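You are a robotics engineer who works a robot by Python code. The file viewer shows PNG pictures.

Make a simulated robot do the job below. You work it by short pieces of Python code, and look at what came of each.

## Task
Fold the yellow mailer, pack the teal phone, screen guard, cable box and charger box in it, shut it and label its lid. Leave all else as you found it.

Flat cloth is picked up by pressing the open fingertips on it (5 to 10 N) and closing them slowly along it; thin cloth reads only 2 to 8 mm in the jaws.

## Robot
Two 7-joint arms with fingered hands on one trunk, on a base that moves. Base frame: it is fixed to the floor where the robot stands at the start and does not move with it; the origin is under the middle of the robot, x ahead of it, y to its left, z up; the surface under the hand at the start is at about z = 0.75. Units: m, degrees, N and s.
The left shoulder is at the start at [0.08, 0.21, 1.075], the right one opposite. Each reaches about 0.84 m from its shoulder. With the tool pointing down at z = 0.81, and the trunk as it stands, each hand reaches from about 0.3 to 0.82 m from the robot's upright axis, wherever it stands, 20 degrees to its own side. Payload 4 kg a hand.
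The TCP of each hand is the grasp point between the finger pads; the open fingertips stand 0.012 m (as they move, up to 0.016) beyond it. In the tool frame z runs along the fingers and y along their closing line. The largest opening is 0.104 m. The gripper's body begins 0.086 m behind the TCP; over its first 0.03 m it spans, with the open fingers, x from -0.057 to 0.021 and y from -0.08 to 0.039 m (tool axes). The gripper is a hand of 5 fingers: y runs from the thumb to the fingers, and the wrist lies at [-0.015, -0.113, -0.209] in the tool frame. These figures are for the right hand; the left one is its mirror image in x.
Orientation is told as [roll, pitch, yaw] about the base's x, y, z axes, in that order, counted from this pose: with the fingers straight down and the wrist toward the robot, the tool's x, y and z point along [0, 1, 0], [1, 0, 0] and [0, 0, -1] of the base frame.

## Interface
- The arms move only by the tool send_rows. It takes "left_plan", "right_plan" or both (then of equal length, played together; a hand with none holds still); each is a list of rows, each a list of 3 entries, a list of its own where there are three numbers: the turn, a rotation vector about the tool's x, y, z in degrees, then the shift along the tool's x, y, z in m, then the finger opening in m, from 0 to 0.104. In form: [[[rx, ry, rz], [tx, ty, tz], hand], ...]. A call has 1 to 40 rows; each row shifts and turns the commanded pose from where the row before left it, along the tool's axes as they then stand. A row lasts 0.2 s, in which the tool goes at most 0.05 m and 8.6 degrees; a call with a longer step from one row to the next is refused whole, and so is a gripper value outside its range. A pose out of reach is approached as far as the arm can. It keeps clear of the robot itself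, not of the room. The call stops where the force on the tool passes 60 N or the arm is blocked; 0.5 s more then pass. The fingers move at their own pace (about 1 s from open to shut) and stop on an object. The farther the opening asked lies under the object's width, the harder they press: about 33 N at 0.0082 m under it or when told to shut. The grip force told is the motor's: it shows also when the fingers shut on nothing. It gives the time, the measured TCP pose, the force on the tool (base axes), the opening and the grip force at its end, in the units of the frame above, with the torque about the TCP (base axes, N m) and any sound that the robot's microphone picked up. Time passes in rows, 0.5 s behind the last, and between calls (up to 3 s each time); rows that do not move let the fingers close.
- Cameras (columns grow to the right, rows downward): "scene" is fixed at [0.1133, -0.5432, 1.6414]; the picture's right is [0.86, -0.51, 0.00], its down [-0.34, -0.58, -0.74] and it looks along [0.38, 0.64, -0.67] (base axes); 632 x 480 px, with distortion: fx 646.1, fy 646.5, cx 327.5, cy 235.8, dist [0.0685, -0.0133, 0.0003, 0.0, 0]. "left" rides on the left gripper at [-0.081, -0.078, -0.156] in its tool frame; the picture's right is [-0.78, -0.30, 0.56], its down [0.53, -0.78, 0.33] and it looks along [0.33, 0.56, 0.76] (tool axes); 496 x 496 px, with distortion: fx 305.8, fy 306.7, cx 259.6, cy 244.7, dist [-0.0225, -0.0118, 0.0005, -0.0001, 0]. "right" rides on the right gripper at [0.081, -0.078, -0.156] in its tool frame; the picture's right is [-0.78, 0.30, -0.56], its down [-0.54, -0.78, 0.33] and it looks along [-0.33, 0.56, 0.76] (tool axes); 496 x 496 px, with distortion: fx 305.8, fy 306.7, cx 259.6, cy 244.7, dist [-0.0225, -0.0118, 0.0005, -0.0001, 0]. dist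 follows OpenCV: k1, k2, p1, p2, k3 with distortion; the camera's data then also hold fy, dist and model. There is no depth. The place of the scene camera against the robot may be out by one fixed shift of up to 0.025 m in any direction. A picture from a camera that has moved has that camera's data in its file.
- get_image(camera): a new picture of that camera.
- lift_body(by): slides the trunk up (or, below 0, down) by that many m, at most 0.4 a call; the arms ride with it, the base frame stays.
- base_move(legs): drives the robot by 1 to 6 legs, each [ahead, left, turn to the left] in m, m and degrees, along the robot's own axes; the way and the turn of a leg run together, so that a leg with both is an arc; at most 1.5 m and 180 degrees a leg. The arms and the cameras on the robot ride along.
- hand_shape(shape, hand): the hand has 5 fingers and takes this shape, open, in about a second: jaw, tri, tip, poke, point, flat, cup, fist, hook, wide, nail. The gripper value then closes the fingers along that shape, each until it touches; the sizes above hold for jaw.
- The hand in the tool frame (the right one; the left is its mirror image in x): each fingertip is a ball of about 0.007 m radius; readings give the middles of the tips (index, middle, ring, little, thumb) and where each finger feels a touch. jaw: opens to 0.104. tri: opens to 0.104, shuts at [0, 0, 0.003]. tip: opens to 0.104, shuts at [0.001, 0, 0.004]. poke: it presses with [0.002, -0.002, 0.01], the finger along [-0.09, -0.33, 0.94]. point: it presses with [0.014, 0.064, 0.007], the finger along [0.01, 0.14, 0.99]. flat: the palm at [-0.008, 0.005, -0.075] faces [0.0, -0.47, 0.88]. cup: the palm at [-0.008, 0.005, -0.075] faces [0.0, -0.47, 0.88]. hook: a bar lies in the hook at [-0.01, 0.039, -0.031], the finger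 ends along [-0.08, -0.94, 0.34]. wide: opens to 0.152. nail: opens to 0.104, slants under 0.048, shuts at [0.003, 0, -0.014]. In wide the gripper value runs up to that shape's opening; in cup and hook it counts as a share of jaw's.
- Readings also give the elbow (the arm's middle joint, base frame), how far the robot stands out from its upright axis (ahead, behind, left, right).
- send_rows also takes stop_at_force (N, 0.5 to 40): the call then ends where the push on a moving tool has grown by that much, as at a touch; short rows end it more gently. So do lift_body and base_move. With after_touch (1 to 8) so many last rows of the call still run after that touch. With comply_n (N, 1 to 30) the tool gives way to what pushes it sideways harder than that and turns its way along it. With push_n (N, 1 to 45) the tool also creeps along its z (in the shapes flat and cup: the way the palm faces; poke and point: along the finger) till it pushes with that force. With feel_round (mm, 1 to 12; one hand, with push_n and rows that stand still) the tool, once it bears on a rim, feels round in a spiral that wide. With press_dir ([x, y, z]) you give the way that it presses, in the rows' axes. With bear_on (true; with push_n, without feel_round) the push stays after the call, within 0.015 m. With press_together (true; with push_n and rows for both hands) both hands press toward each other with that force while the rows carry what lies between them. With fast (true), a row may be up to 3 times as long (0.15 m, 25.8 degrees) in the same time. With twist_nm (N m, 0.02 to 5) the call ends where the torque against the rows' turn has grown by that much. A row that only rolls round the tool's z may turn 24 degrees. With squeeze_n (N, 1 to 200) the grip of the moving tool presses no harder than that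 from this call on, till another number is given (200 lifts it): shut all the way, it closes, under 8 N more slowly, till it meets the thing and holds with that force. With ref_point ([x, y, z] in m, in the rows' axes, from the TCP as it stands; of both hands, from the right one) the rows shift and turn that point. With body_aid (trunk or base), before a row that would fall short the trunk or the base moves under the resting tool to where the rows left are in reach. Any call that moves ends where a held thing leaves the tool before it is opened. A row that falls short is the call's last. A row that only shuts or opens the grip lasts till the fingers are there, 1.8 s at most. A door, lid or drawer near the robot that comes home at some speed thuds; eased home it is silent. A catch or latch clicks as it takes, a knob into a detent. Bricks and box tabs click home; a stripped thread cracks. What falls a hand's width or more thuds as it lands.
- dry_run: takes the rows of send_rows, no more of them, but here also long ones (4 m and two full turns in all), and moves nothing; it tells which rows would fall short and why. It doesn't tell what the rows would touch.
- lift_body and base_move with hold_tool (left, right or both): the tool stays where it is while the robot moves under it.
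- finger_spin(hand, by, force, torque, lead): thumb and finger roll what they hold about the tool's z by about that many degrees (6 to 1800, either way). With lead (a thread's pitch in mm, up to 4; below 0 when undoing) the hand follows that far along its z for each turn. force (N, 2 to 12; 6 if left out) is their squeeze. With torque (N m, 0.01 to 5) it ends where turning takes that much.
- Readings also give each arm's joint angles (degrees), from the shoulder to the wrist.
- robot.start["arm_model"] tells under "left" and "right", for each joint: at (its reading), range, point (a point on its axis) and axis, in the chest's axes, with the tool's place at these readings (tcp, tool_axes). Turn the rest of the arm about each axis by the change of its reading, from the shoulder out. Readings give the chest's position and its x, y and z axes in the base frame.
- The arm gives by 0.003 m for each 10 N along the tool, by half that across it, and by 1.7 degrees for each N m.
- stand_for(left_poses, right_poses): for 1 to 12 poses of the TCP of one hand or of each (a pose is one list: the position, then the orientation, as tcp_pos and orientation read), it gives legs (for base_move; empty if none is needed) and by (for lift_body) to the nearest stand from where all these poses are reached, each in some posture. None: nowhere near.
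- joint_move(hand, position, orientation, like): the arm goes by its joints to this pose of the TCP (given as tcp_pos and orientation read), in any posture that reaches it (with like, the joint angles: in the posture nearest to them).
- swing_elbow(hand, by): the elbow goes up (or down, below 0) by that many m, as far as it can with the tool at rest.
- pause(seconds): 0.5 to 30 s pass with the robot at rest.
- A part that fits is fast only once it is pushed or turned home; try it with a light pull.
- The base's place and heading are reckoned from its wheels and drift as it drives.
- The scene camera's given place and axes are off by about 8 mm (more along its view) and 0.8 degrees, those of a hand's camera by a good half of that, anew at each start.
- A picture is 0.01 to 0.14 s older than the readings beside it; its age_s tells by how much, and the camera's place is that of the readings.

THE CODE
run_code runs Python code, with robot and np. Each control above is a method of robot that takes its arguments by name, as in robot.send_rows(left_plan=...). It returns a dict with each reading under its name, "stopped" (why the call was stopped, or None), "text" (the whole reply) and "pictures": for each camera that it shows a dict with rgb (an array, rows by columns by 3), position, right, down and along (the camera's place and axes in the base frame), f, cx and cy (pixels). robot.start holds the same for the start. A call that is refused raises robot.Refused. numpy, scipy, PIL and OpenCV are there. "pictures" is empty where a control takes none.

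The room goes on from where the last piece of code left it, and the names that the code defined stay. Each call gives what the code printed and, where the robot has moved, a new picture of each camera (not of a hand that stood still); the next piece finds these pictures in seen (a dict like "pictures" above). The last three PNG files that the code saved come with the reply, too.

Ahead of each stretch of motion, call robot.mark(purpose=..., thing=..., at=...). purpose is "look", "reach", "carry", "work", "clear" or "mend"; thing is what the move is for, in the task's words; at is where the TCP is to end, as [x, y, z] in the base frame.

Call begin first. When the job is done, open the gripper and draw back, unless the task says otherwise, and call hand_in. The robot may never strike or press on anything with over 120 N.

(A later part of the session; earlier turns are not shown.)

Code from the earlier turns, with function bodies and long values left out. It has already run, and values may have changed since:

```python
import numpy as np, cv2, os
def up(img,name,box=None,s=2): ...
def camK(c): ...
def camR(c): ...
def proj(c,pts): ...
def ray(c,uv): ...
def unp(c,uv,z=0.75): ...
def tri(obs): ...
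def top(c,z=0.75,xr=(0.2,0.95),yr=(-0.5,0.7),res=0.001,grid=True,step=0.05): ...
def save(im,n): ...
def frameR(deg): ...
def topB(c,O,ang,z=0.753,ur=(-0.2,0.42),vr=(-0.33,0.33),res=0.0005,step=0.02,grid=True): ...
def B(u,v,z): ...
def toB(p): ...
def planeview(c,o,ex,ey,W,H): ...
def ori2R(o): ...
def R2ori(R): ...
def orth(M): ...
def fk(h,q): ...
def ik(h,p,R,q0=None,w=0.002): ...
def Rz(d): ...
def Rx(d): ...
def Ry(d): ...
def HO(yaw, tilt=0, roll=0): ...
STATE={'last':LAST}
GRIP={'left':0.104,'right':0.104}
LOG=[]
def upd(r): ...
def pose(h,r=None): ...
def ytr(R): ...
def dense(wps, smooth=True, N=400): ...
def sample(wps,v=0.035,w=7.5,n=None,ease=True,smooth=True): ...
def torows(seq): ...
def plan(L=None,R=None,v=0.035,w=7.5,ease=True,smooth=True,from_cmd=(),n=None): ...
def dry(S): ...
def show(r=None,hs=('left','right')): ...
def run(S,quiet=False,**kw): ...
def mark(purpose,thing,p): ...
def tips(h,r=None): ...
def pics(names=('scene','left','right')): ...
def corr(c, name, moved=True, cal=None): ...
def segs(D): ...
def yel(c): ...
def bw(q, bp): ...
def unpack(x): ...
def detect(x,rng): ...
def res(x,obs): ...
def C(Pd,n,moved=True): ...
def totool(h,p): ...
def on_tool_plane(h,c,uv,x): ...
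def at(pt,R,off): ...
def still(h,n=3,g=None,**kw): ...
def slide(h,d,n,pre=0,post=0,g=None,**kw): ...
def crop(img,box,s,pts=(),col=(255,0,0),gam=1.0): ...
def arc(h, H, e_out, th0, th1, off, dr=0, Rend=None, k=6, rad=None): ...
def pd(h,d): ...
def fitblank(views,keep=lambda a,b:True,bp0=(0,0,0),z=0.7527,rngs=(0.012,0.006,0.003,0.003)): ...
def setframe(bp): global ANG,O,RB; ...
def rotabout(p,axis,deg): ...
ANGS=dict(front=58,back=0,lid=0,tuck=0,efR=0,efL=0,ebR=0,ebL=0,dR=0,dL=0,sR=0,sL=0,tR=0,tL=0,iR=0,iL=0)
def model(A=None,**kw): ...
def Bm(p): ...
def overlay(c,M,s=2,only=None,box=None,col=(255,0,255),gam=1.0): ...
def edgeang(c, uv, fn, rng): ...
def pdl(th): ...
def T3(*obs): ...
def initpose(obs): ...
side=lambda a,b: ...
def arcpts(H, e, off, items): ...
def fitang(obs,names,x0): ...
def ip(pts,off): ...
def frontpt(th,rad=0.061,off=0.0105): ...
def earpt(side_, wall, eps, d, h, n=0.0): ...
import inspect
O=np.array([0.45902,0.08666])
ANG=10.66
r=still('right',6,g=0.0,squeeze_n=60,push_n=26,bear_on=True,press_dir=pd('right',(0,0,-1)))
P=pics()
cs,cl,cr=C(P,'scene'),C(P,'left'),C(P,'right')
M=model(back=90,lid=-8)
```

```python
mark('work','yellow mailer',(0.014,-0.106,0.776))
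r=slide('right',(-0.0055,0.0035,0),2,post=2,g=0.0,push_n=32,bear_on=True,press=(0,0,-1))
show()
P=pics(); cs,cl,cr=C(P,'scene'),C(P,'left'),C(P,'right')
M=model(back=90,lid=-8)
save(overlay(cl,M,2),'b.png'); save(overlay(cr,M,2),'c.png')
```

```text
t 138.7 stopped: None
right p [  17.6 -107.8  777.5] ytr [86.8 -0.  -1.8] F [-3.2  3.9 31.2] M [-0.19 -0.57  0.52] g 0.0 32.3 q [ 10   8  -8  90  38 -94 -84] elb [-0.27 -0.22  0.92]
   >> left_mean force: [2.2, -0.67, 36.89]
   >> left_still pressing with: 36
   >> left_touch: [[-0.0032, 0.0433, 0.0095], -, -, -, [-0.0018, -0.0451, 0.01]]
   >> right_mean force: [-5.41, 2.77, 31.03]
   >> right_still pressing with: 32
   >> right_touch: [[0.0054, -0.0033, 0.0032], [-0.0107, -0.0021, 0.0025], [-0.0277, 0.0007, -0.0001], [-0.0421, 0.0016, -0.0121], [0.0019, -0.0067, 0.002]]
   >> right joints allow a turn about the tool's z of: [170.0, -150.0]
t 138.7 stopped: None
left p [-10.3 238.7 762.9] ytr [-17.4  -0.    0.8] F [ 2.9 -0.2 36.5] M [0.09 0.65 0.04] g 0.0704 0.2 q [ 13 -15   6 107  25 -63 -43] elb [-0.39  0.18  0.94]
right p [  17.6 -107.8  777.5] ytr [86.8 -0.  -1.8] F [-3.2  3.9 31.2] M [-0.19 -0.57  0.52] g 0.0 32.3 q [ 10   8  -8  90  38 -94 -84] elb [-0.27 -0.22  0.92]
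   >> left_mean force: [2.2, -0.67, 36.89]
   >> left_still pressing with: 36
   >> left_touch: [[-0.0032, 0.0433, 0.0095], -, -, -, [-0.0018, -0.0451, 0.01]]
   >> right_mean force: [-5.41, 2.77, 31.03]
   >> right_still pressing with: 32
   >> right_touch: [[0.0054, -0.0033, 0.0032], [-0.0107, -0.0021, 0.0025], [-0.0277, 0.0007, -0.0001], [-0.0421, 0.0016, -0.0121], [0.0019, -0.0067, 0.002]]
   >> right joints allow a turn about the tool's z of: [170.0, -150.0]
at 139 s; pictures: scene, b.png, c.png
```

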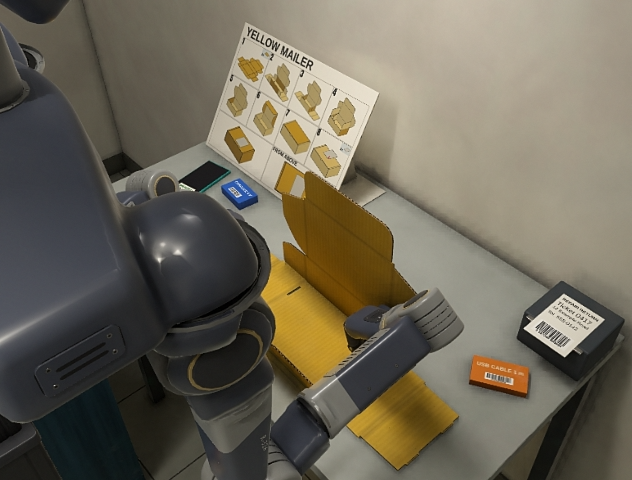

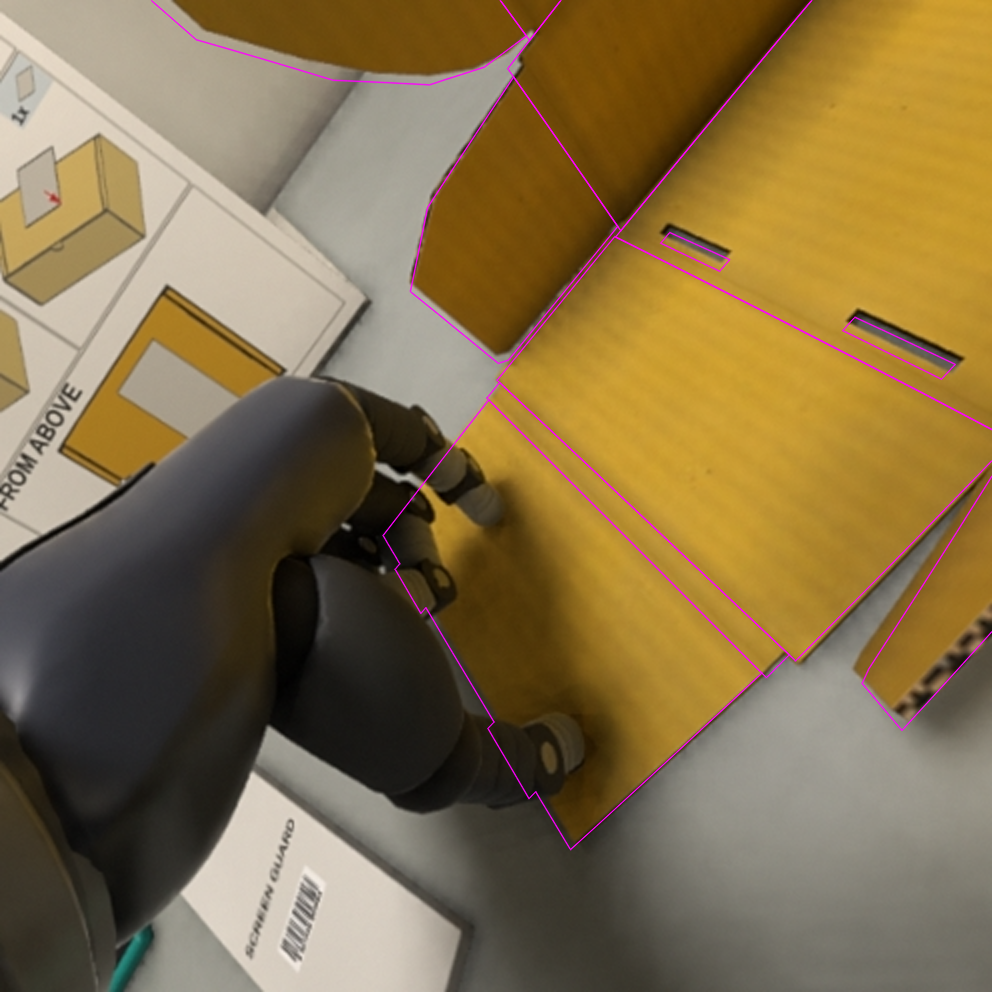

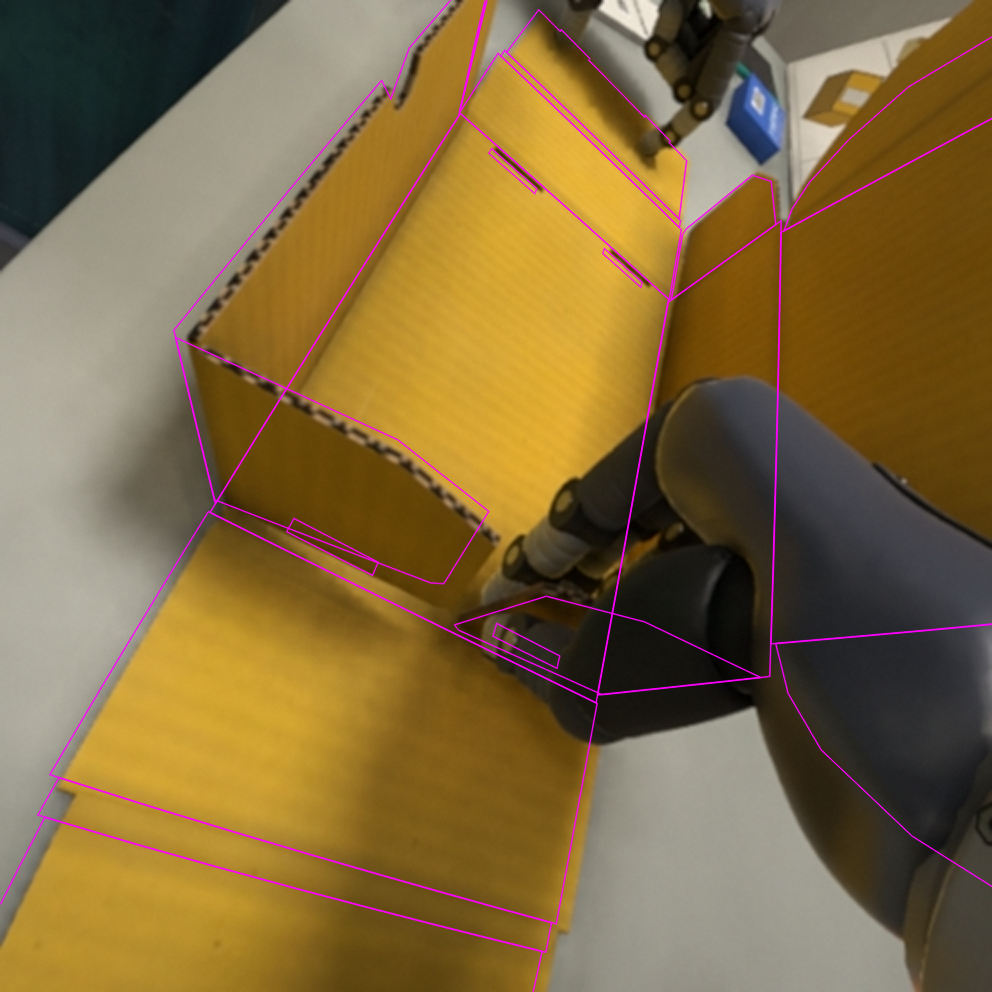

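```python
IUL=np.array([0.0003,0.043,0.003])
mark('reach','yellow mailer',(0.099,0.235,0.79))
S=plan(L=ip([(36,227,800,HO(-24,4)),(62,222,820,HO(-55,13)),(97,203,820,HO(-86,20))],IUL))
dry(S)
r=run(S)
print(tips('left')*1000)
pts=[(99,185,803,HO(-89,20)),(96,171,799,HO(-90,20)),(83,167,799,HO(-90,20)),(62,165,799,HO(-90,20)),(44,156.5,799,HO(-90,20)),(29,139.5,799,HO(-86,20)),(23.5,122,799,HO(-77,20)),(25,99.5,799,HO(-60,20)),(33,83,799,HO(-42,20)),(44,71,799,HO(-27,20)),(54.5,65.5,799,HO(-15,20))]
S=plan(L=ip(pts,IUL),v=0.022)
dry(S)
```

```text
11 rows; every row is in reach
left fingertips at the last pose, as now bent (base frame): [[0.513, 0.306, 0.799], [0.507, 0.365, 0.831], [0.522, 0.375, 0.838], [0.532, 0.38, 0.843], [0.496, 0.38, 0.772]]
t 142.0 stopped: None
left p [ 90.1 243.1 789.9] ytr [-86.   20.5  -0.4] F [-0.5 -0.2 -0.4] M [-0.03 -0.    0.02] g 0.0705 0.1 q [  21   34   13   49   44 -109 -112] elb [-0.16  0.26  0.97]
   >> right_still pressing with: 32
   >> right_touch: [[0.0068, -0.0035, 0.0033], [-0.0114, -0.0021, 0.0022], [-0.0284, -0.0012, -0.0009], [-0.0419, 0.0004, -0.0123], [0.0009, -0.0063, 0.0019]]
   >> left joints allow a turn about the tool's z of: [70.0, -290.0]
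[[ 92.52884686 202.64439404 801.52038278]
 [ 96.86379616 264.01853131 831.95528854]
 [114.02976866 270.26080334 839.66394782]
 [124.9846737  274.75634434 845.02493343]
 [ 86.79680221 282.51165554 772.97105346]]
16 rows; every row is in reach
left fingertips at the last pose, as now bent (base frame): [[0.5, 0.162, 0.796], [0.441, 0.175, 0.828], [0.436, 0.192, 0.835], [0.434, 0.203, 0.841], [0.42, 0.169, 0.768]]
at 142 s; pictures: scene, left
```

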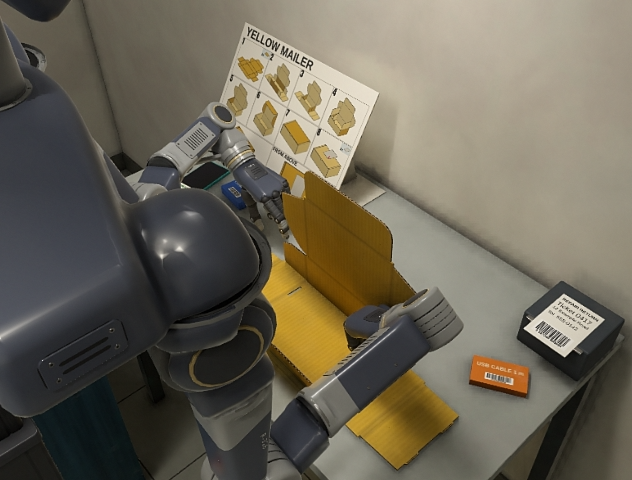

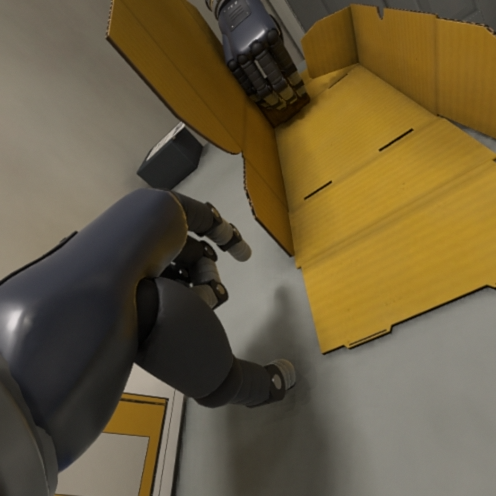

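```python
P=pics(); cs,cl,cr=C(P,'scene'),C(P,'left'),C(P,'right')
xx=fitblank([cl],keep=lambda a,b: side(a,b) and a[1]>0,rngs=(0.005,0.003,0.003))
xx2=fitblank([cs],keep=side,rngs=(0.005,0.003,0.003))
M=model(back=90,lid=-4,front=76)
save(overlay(cl,M,2),'b.png'); save(overlay(cr,M,2),'c.png')
```

```text
n 8 med 0.07 shift(u,v) mm [-1.1  0.5] turn -0.32
n 9 med 0.05 shift(u,v) mm [2.3 0.2] turn -0.06
at 142 s; pictures: b.png, c.png
```

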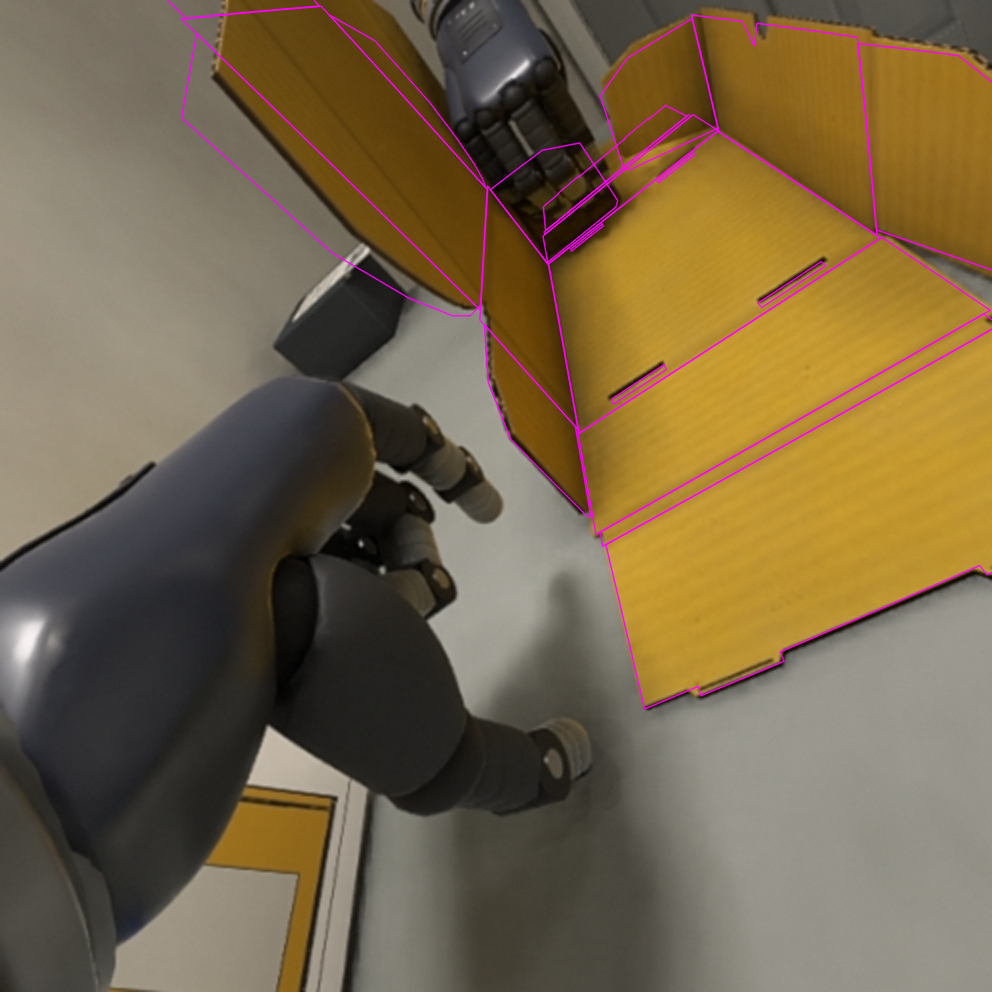

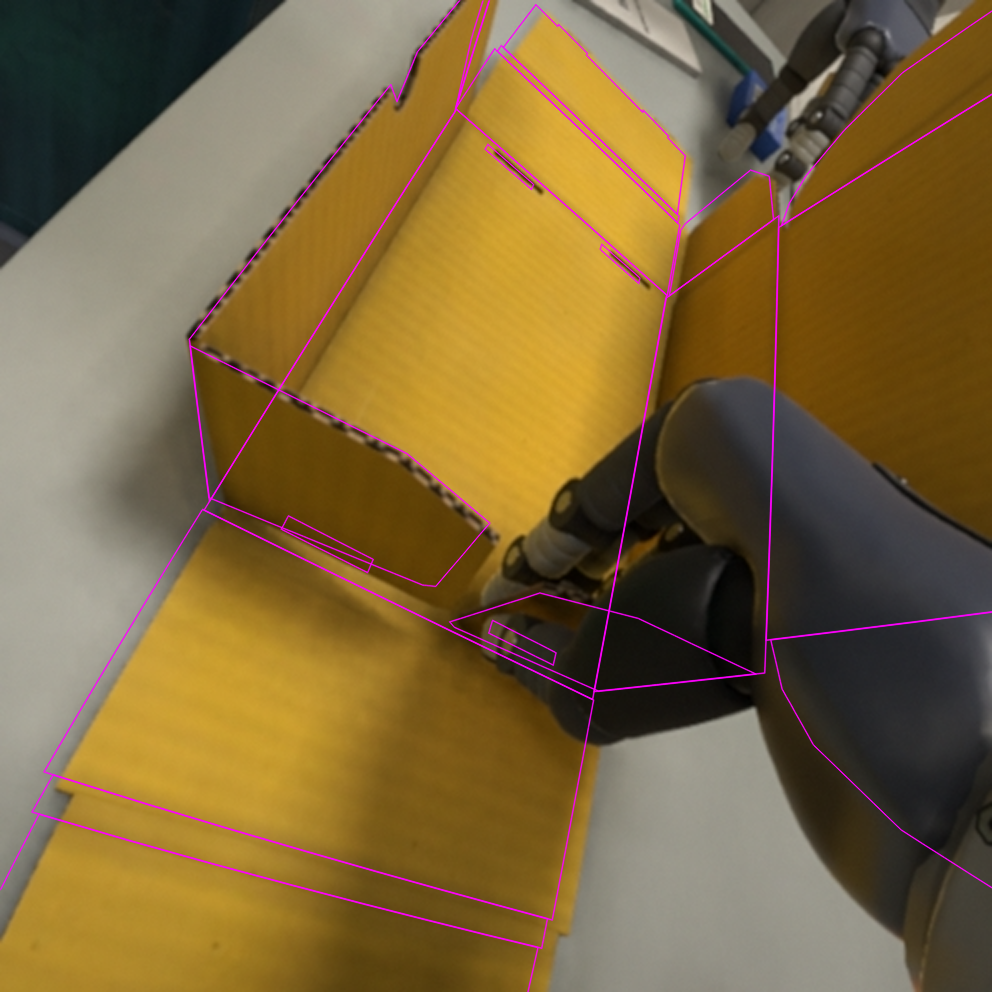

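```python
x=fitang([(cl,'dL',5,(213/2,73/2))],['lid'],[0]) if ANGS.update(back=90) is None else None
for l in (0,3):
    M=model(back=90,lid=l,front=76)
    save(overlay(cs,M,3,box=(230,150,470,330),only=['lid','tuck','d','back','eb']),'a%d.png'%l)
M=model(back=90,lid=x[0],front=76)
save(overlay(cl,M,3,box=(80,0,330,280),only=['lid','tuck','d','back','eb']),'b.png')
```

```text
{'lid': np.float64(3.8)} [0.4 0.4]
at 142 s; pictures: a0.png, a3.png, b.png
```

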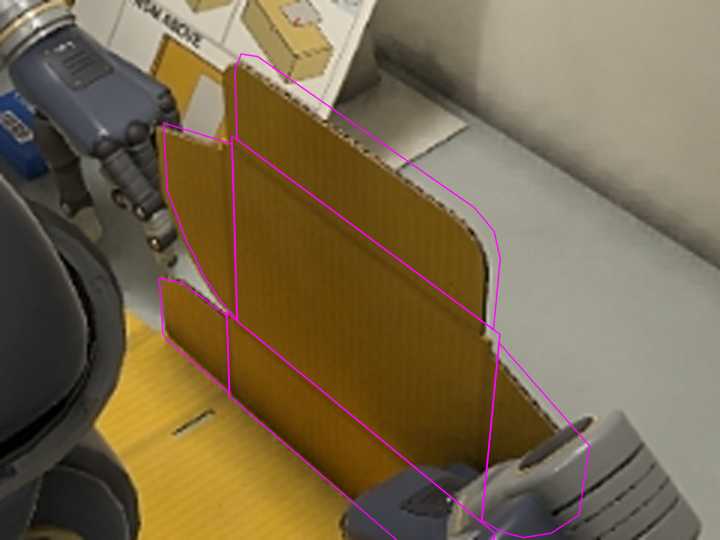

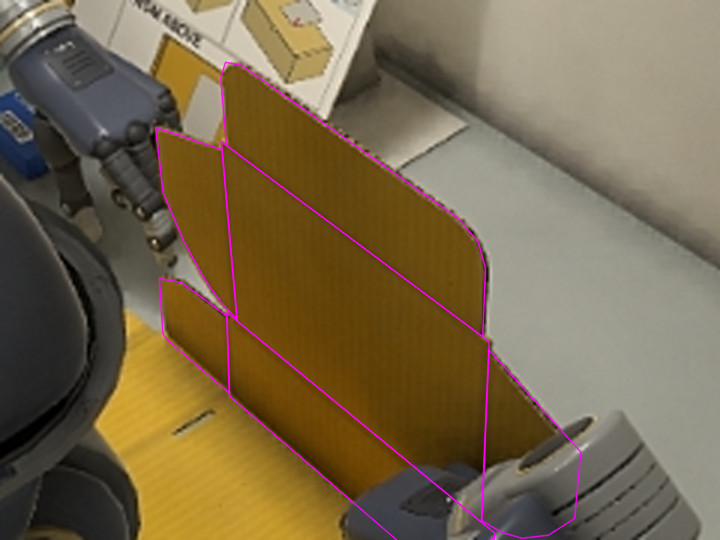

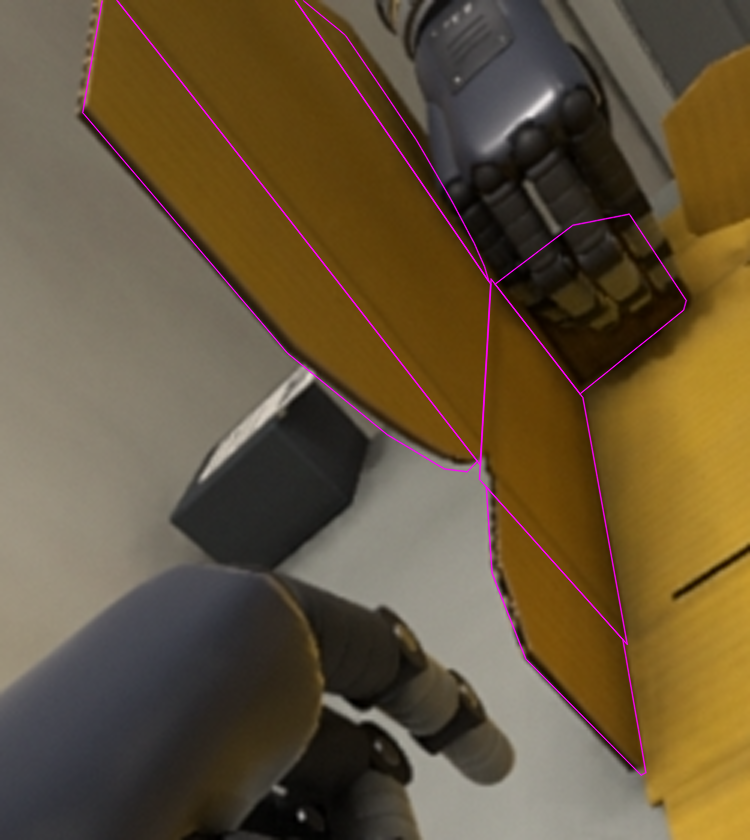

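```python
def turn(h,rv,n,d=(0,0,0),post=1,g=None,**kw):
    p,R=pose(h); g=GRIP[h] if g is None else g
    a=[float(x) for x in R.T@np.array(rv,float)/n]; st=[float(x) for x in R.T@np.array(d,float)/n]
    rows=[[a,st,float(g)]]*n+[[[0,0,0],[0,0,0],float(g)]]*post
    if 'press' in kw: kw['press_dir']=[float(x) for x in R.T@np.array(kw.pop('press'),float)]
    r=upd(robot.send_rows(**{h+'_plan':rows},**kw)); GRIP[h]=g; LOG.append(r); show(r,(h,)); return r
mark('work','yellow mailer',(0.018,-0.108,0.777))
r=turn('right',(0,5,0),3,push_n=32,bear_on=True,press=(0,0,-1))
P=pics(); cs,cl,cr=C(P,'scene'),C(P,'left'),C(P,'right')
M=model(back=90,lid=0,front=76)
save(overlay(cl,M,2),'b.png')
```

```text
t 143.0 stopped: None
right p [  18.6 -104.9  775.9] ytr [86.5  0.4  2. ] F [-4.   3.5 31.7] M [-0.01 -1.34  0.33] g 0.0 33.2 q [ 10  10  -8  87  39 -96 -82] elb [-0.26 -0.22  0.93]
   >> right_still pressing with: 32
   >> right_touch: [[0.0063, -0.0022, 0.0039], [-0.01, -0.0021, 0.0025], [-0.0281, -0.0015, -0.001], [-0.0556, 0.0175, -0.0534], [-0.0005, -0.0047, 0.0019]]
   >> right joints allow a turn about the tool's z of: [160.0, -140.0]
at 143 s; pictures: scene, right, b.png
```

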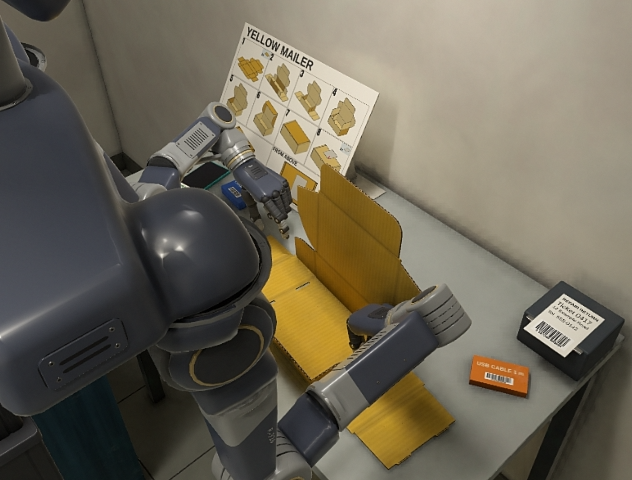

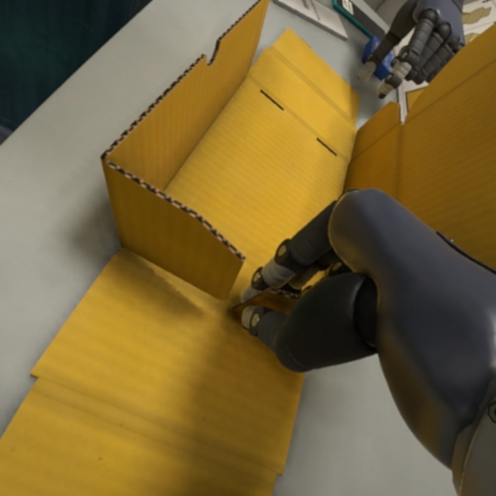

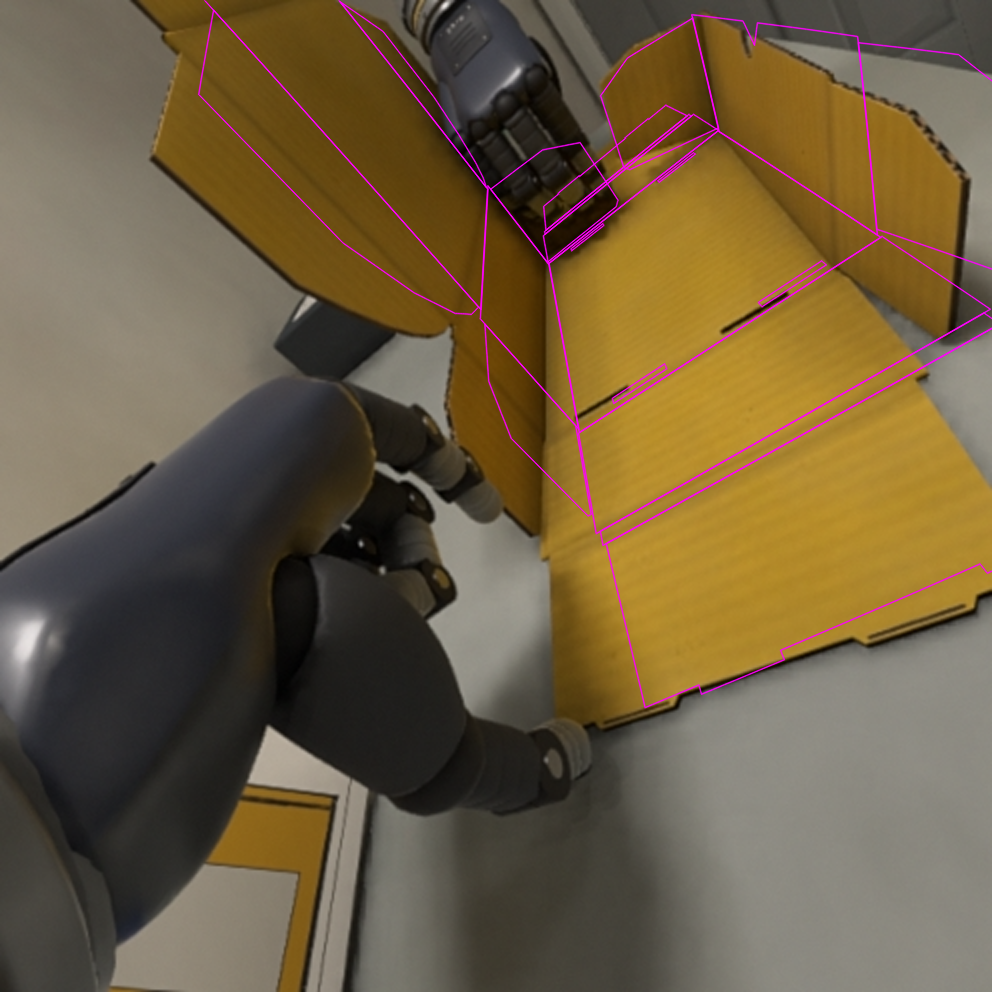

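```python
b0=initpose([(cl,(-0.075,0.189),(927/2,375/2)),(cl,(0.075,0.189),(541/2,558/2)),(cr,(-0.075,-0.189),(31,375)),(cr,(0.075,-0.189),(285,476))])
xx=fitblank([cl],keep=lambda a,b: side(a,b) and a[1]>0,bp0=b0,rngs=(0.004,0.003,0.003))
xx2=fitblank([cs],keep=side,bp0=b0,rngs=(0.004,0.003,0.003))
xx3=fitblank([cl,cs],keep=side,bp0=b0,rngs=(0.004,0.003,0.003))
Osave=(O.copy(),ANG)
setframe(xx3)
M=model(back=90,lid=0,front=76)
save(overlay(cl,M,2),'b.png'); save(overlay(cr,M,2),'c.png'); save(overlay(cs,M,3,box=(230,140,500,480)),'a.png')
show()
```

```text
init [14.2  2.5] -3.66 [-5.  -5.   0.6 -0.7  1.2  0.6 -2.9 -4.9]
n 16 med 0.46 shift(u,v) mm [14.2  3.3] turn -3.77
n 2 med 0.0 shift(u,v) mm [18.   4.2] turn -3.39
n 15 med 0.41 shift(u,v) mm [13.3  3.5] turn -4.01
frame [0.47148529 0.09252459] 6.6539427732888266
t 143.0 stopped: None
left p [ 60.  244.7 789.8] ytr [-82.   20.5  -0.4] F [ 0.1 -0.5 -0.9] M [0.01 0.03 0.  ] g 0.0705 0.1 q [  21   34   13   49   44 -109 -112] elb [-0.19  0.25  0.97]
right p [  12.8 -107.7  775.9] ytr [90.5  0.4  2. ] F [-4.3  3.2 31.7] M [ 0.09 -1.34  0.33] g 0.0 33.2 q [ 10  10  -8  87  39 -96 -82] elb [-0.26 -0.24  0.93]
   >> right_still pressing with: 32
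   >> right_touch: [[0.0063, -0.0022, 0.0039], [-0.01, -0.0021, 0.0025], [-0.0281, -0.0015, -0.001], [-0.0556, 0.0175, -0.0534], [-0.0005, -0.0047, 0.0019]]
   >> right joints allow a turn about the tool's z of: [160.0, -140.0]
at 143 s; pictures: b.png, c.png, a.png
```

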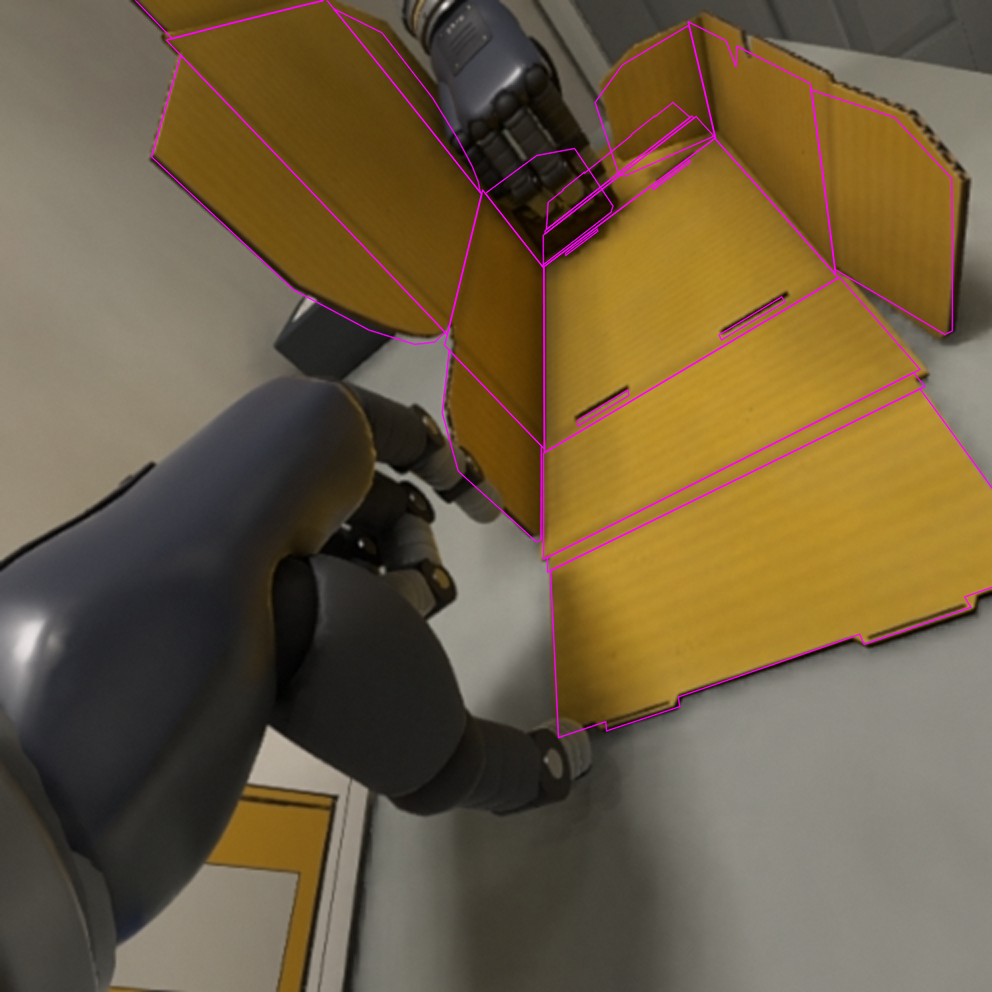

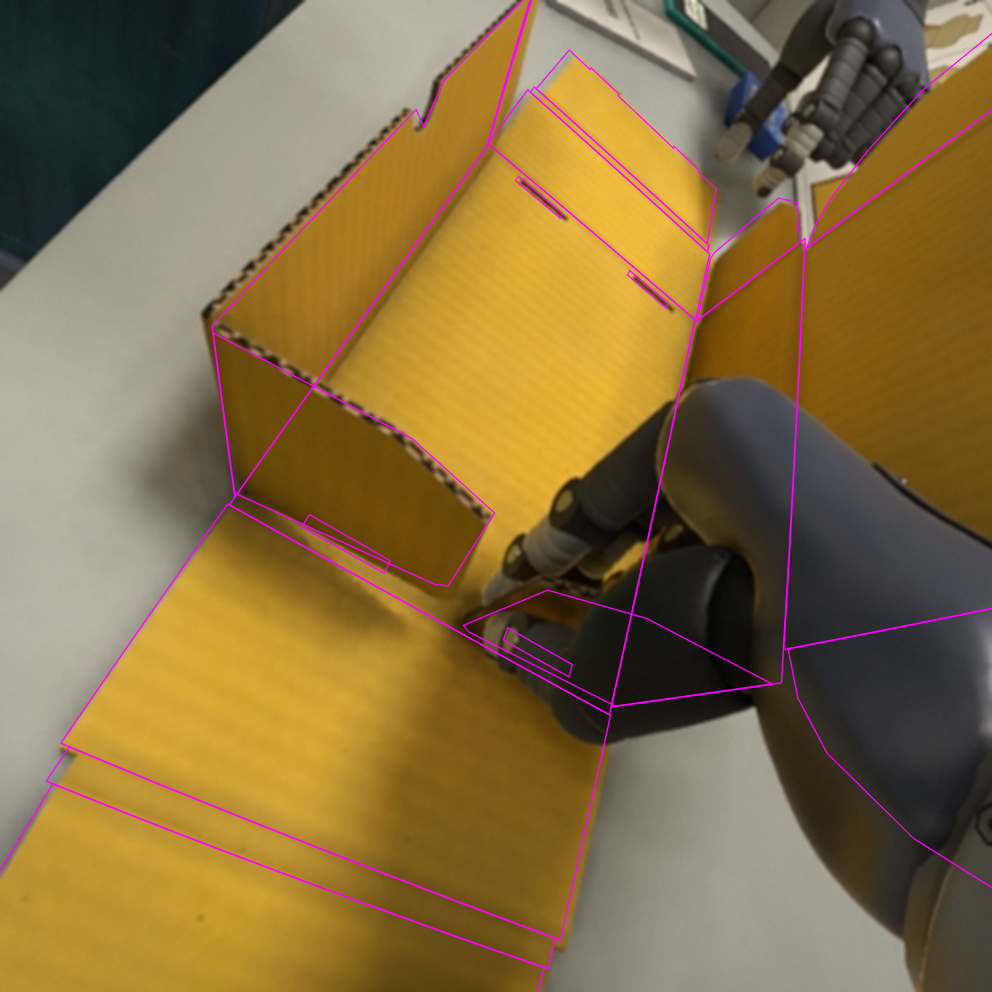

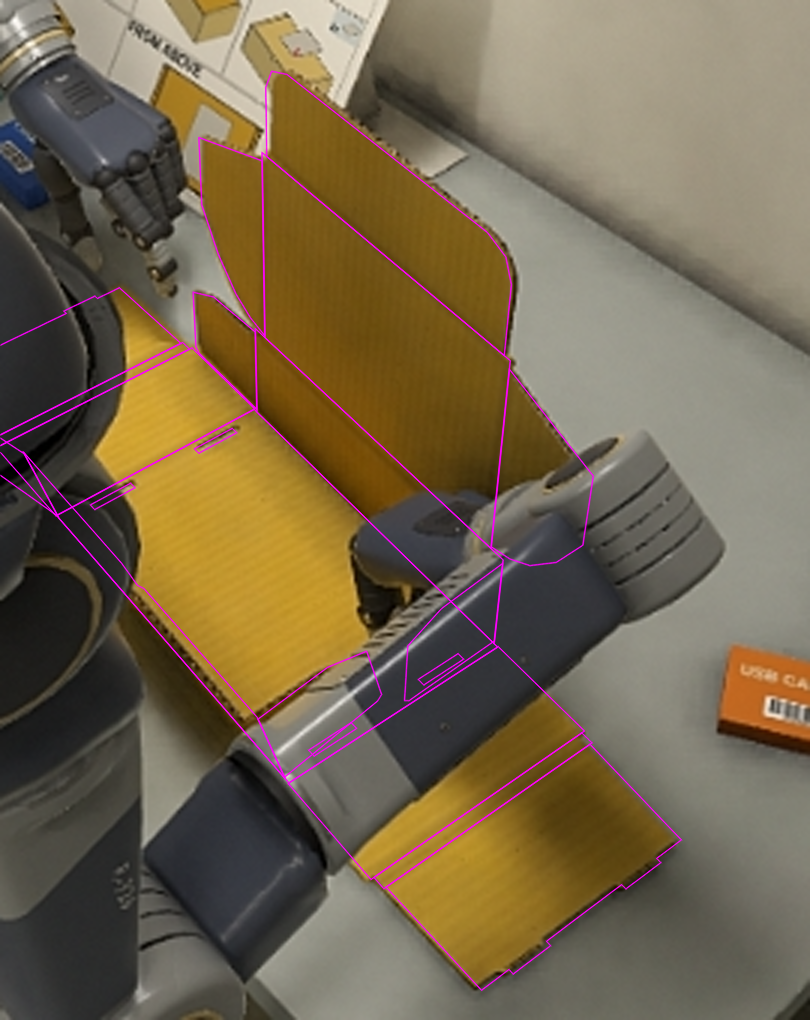

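```python
ANGS.update(back=90,lid=0,front=75)
print(tips('left')[0]*1000)
pts=[(84,203,801,HO(-82,20)),(97,190,800,HO(-82,20)),(95,172,799,HO(-82,20)),(83,167,799,HO(-82,20)),(62,165,799,HO(-82,20)),(44,156.5,799,HO(-82,20)),(29,139.5,799,HO(-80,20)),(23.5,122,799,HO(-74,20)),(25,99.5,799,HO(-58,20)),(33,83,799,HO(-41,20)),(44,71,799,HO(-27,20)),(53,66,799,HO(-15,20))]
S=plan(L=ip(pts,IUL),v=0.018)
d=dry(S)
if 'every row is in reach' in d['text']:
    mark('work','yellow mailer',S['left'][-1][0])
    r=run(S); show()
    P=pics(); cs,cl,cr=C(P,'scene'),C(P,'left'),C(P,'right')
    M=model(ebL=163)
    save(overlay(cl,M,2),'b.png'); save(overlay(cr,M,2),'c.png')
```

```text
[ 65.21886299 204.51919995 801.42038278]
18 rows; every row is in reach
left fingertips at the last pose, as now bent (base frame): [[0.516, 0.165, 0.797], [0.458, 0.181, 0.828], [0.454, 0.199, 0.836], [0.453, 0.21, 0.841], [0.437, 0.177, 0.769]]
t 147.0 stopped: None
left p [ 12.6  77.2 787. ] ytr [-15.1  19.8   0.1] F [ 0.3  0.3 -0.4] M [ 0.01 -0.02  0.  ] g 0.0703 0.1 q [ 11 -22 -20 105  13 -30 -24] elb [-0.45  0.15  0.95]
   >> left_touch: [[-0.0018, 0.0545, -0.01], -, -, -, -]
   >> right_still pressing with: 32
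   >> right_touch: [[0.0065, -0.0032, 0.0042], [-0.0106, -0.0014, 0.0017], [-0.0277, -0.0024, -0.0017], [-0.0551, 0.0171, -0.0523], [0.0003, -0.0044, 0.002]]
   >> left joints allow a turn about the tool's z of: [290.0, -10.0]
t 147.0 stopped: None
left p [ 12.6  77.2 787. ] ytr [-15.1  19.8   0.1] F [ 0.3  0.3 -0.4] M [ 0.01 -0.02  0.  ] g 0.0703 0.1 q [ 11 -22 -20 105  13 -30 -24] elb [-0.45  0.15  0.95]
right p [  15.8 -109.2  776.9] ytr [90.2  0.5  2.2] F [-1.4  3.6 33.2] M [ 0.13 -1.13  0.25] g 0.0 33.1 q [ 10  10  -8  87  39 -96 -82] elb [-0.25 -0.24  0.92]
   >> left_touch: [[-0.0018, 0.0545, -0.01], -, -, -, -]
   >> right_still pressing with: 32
   >> right_touch: [[0.0065, -0.0032, 0.0042], [-0.0106, -0.0014, 0.0017], [-0.0277, -0.0024, -0.0017], [-0.0551, 0.0171, -0.0523], [0.0003, -0.0044, 0.002]]
   >> left joints allow a turn about the tool's z of: [290.0, -10.0]
at 147 s; pictures: scene, left, b.png, c.png
```

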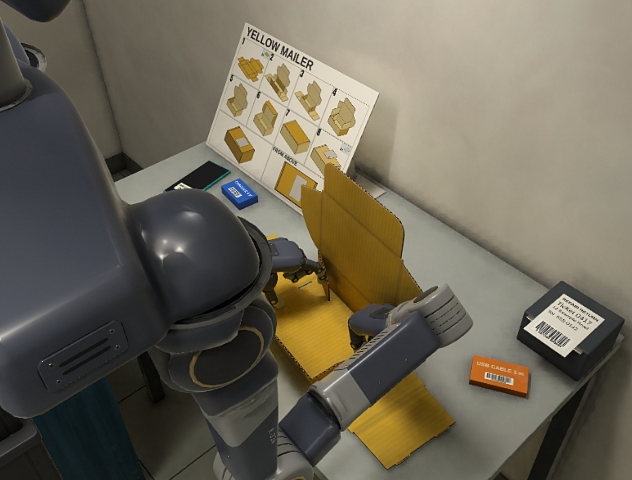

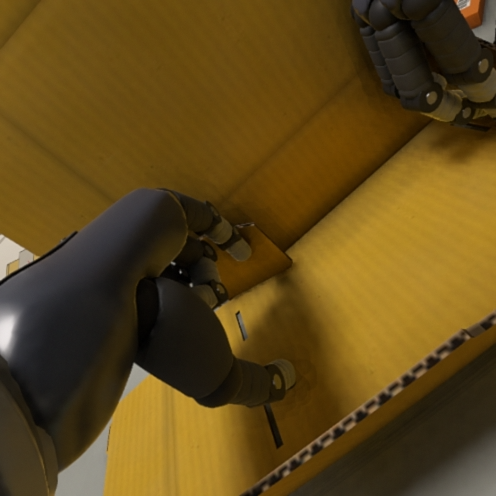

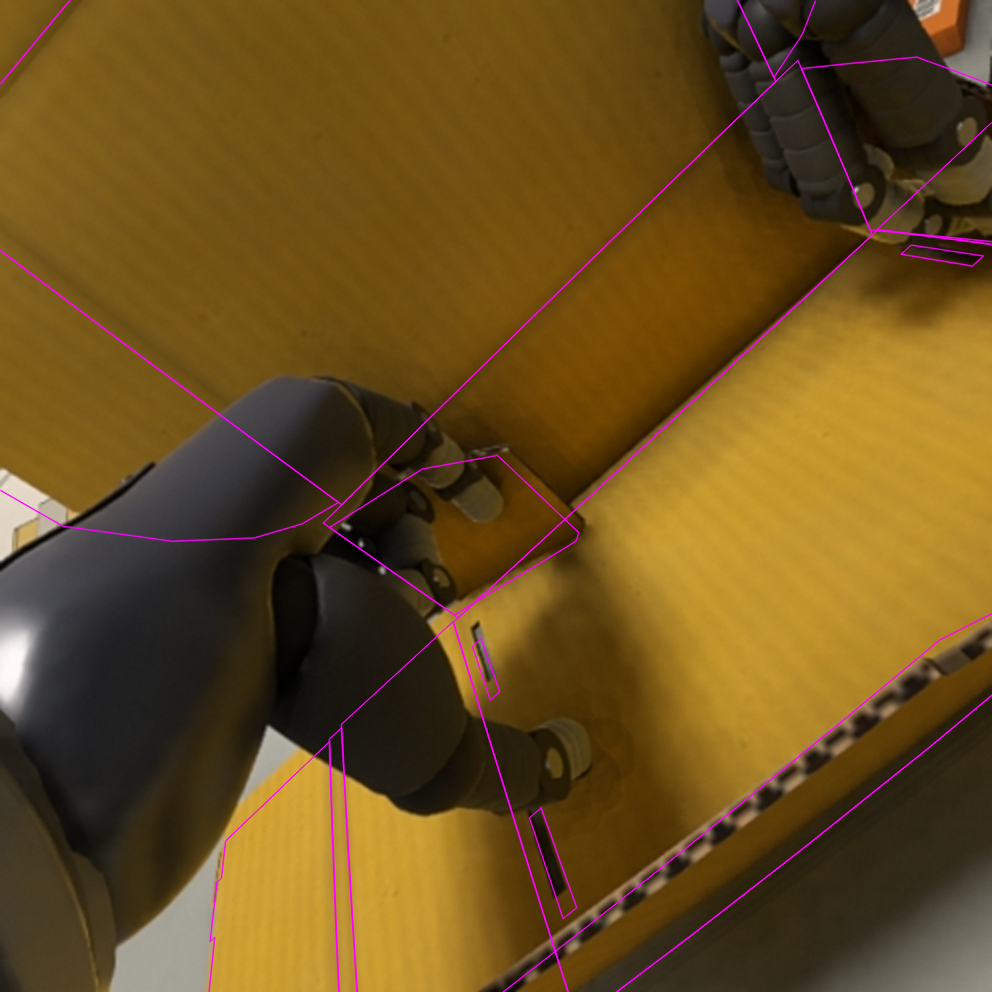

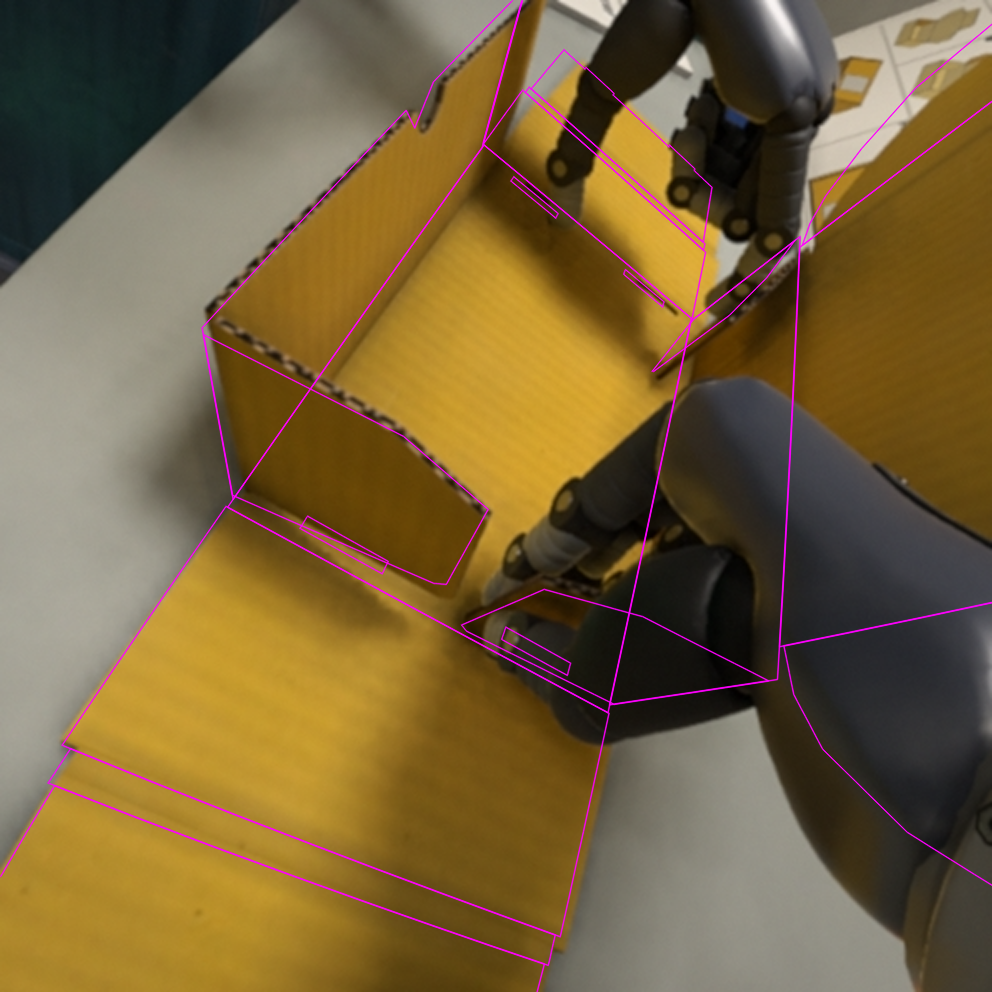

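```python
pts=[(60,65,800,HO(-15,20)),(57,68,818,HO(-16,20)),(48,76,838,HO(-22,20)),(20,100,860,HO(-38,19)),(-40,150,866,HO(-60,17)),(-100,180,852,HO(-78,14)),(-122,180,820,HO(-84,12)),(-119,174,790,HO(-85,12))]
S=plan(L=ip(pts,IUL),v=0.03)
d=dry(S)
if 'every row is in reach' in d['text']:
    mark('reach','yellow mailer',S['left'][-1][0])
    r=run(S); show()
    P=pics(); cs,cl,cr=C(P,'scene'),C(P,'left'),C(P,'right')
    M=model(ebL=90)
    save(overlay(cl,M,2),'b.png'); save(overlay(cr,M,2),'c.png')
```

```text
13 rows; every row is in reach
left fingertips at the last pose, as now bent (base frame): [[0.333, 0.253, 0.789], [0.33, 0.309, 0.827], [0.346, 0.317, 0.835], [0.356, 0.321, 0.841], [0.317, 0.335, 0.771]]
t 151.3 stopped: None
left p [-123.9  217.4  781.7] ytr [-85.   12.   -0.1] F [-0.9 -0.3  0.3] M [-0.   -0.02 -0.01] g 0.0705 0.0 q [-73 -41  70  93  88 -83 -97] elb [-0.42  0.36  1.  ]
   >> right_still pressing with: 32
   >> right_touch: [[0.0063, -0.0018, 0.0035], [-0.0105, -0.0021, 0.0018], [-0.0275, -0.0018, -0.0013], [-0.056, 0.0158, -0.0522], [0.0003, -0.0048, 0.0014]]
   >> left joints allow a turn about the tool's z of: [70.0, -200.0]
t 151.3 stopped: None
left p [-123.9  217.4  781.7] ytr [-85.   12.   -0.1] F [-0.9 -0.3  0.3] M [-0.   -0.02 -0.01] g 0.0705 0.0 q [-73 -41  70  93  88 -83 -97] elb [-0.42  0.36  1.  ]
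right p [  16.2 -109.5  776.7] ytr [90.1  0.5  2.5] F [-1.3  0.7 31.2] M [ 0.12 -0.96  0.16] g 0.0 32.9 q [ 10  10  -8  87  39 -96 -82] elb [-0.25 -0.24  0.93]
   >> right_still pressing with: 32
   >> right_touch: [[0.0063, -0.0018, 0.0035], [-0.0105, -0.0021, 0.0018], [-0.0275, -0.0018, -0.0013], [-0.056, 0.0158, -0.0522], [0.0003, -0.0048, 0.0014]]
   >> left joints allow a turn about the tool's z of: [70.0, -200.0]
at 151 s; pictures: scene, left, b.png, c.png
```

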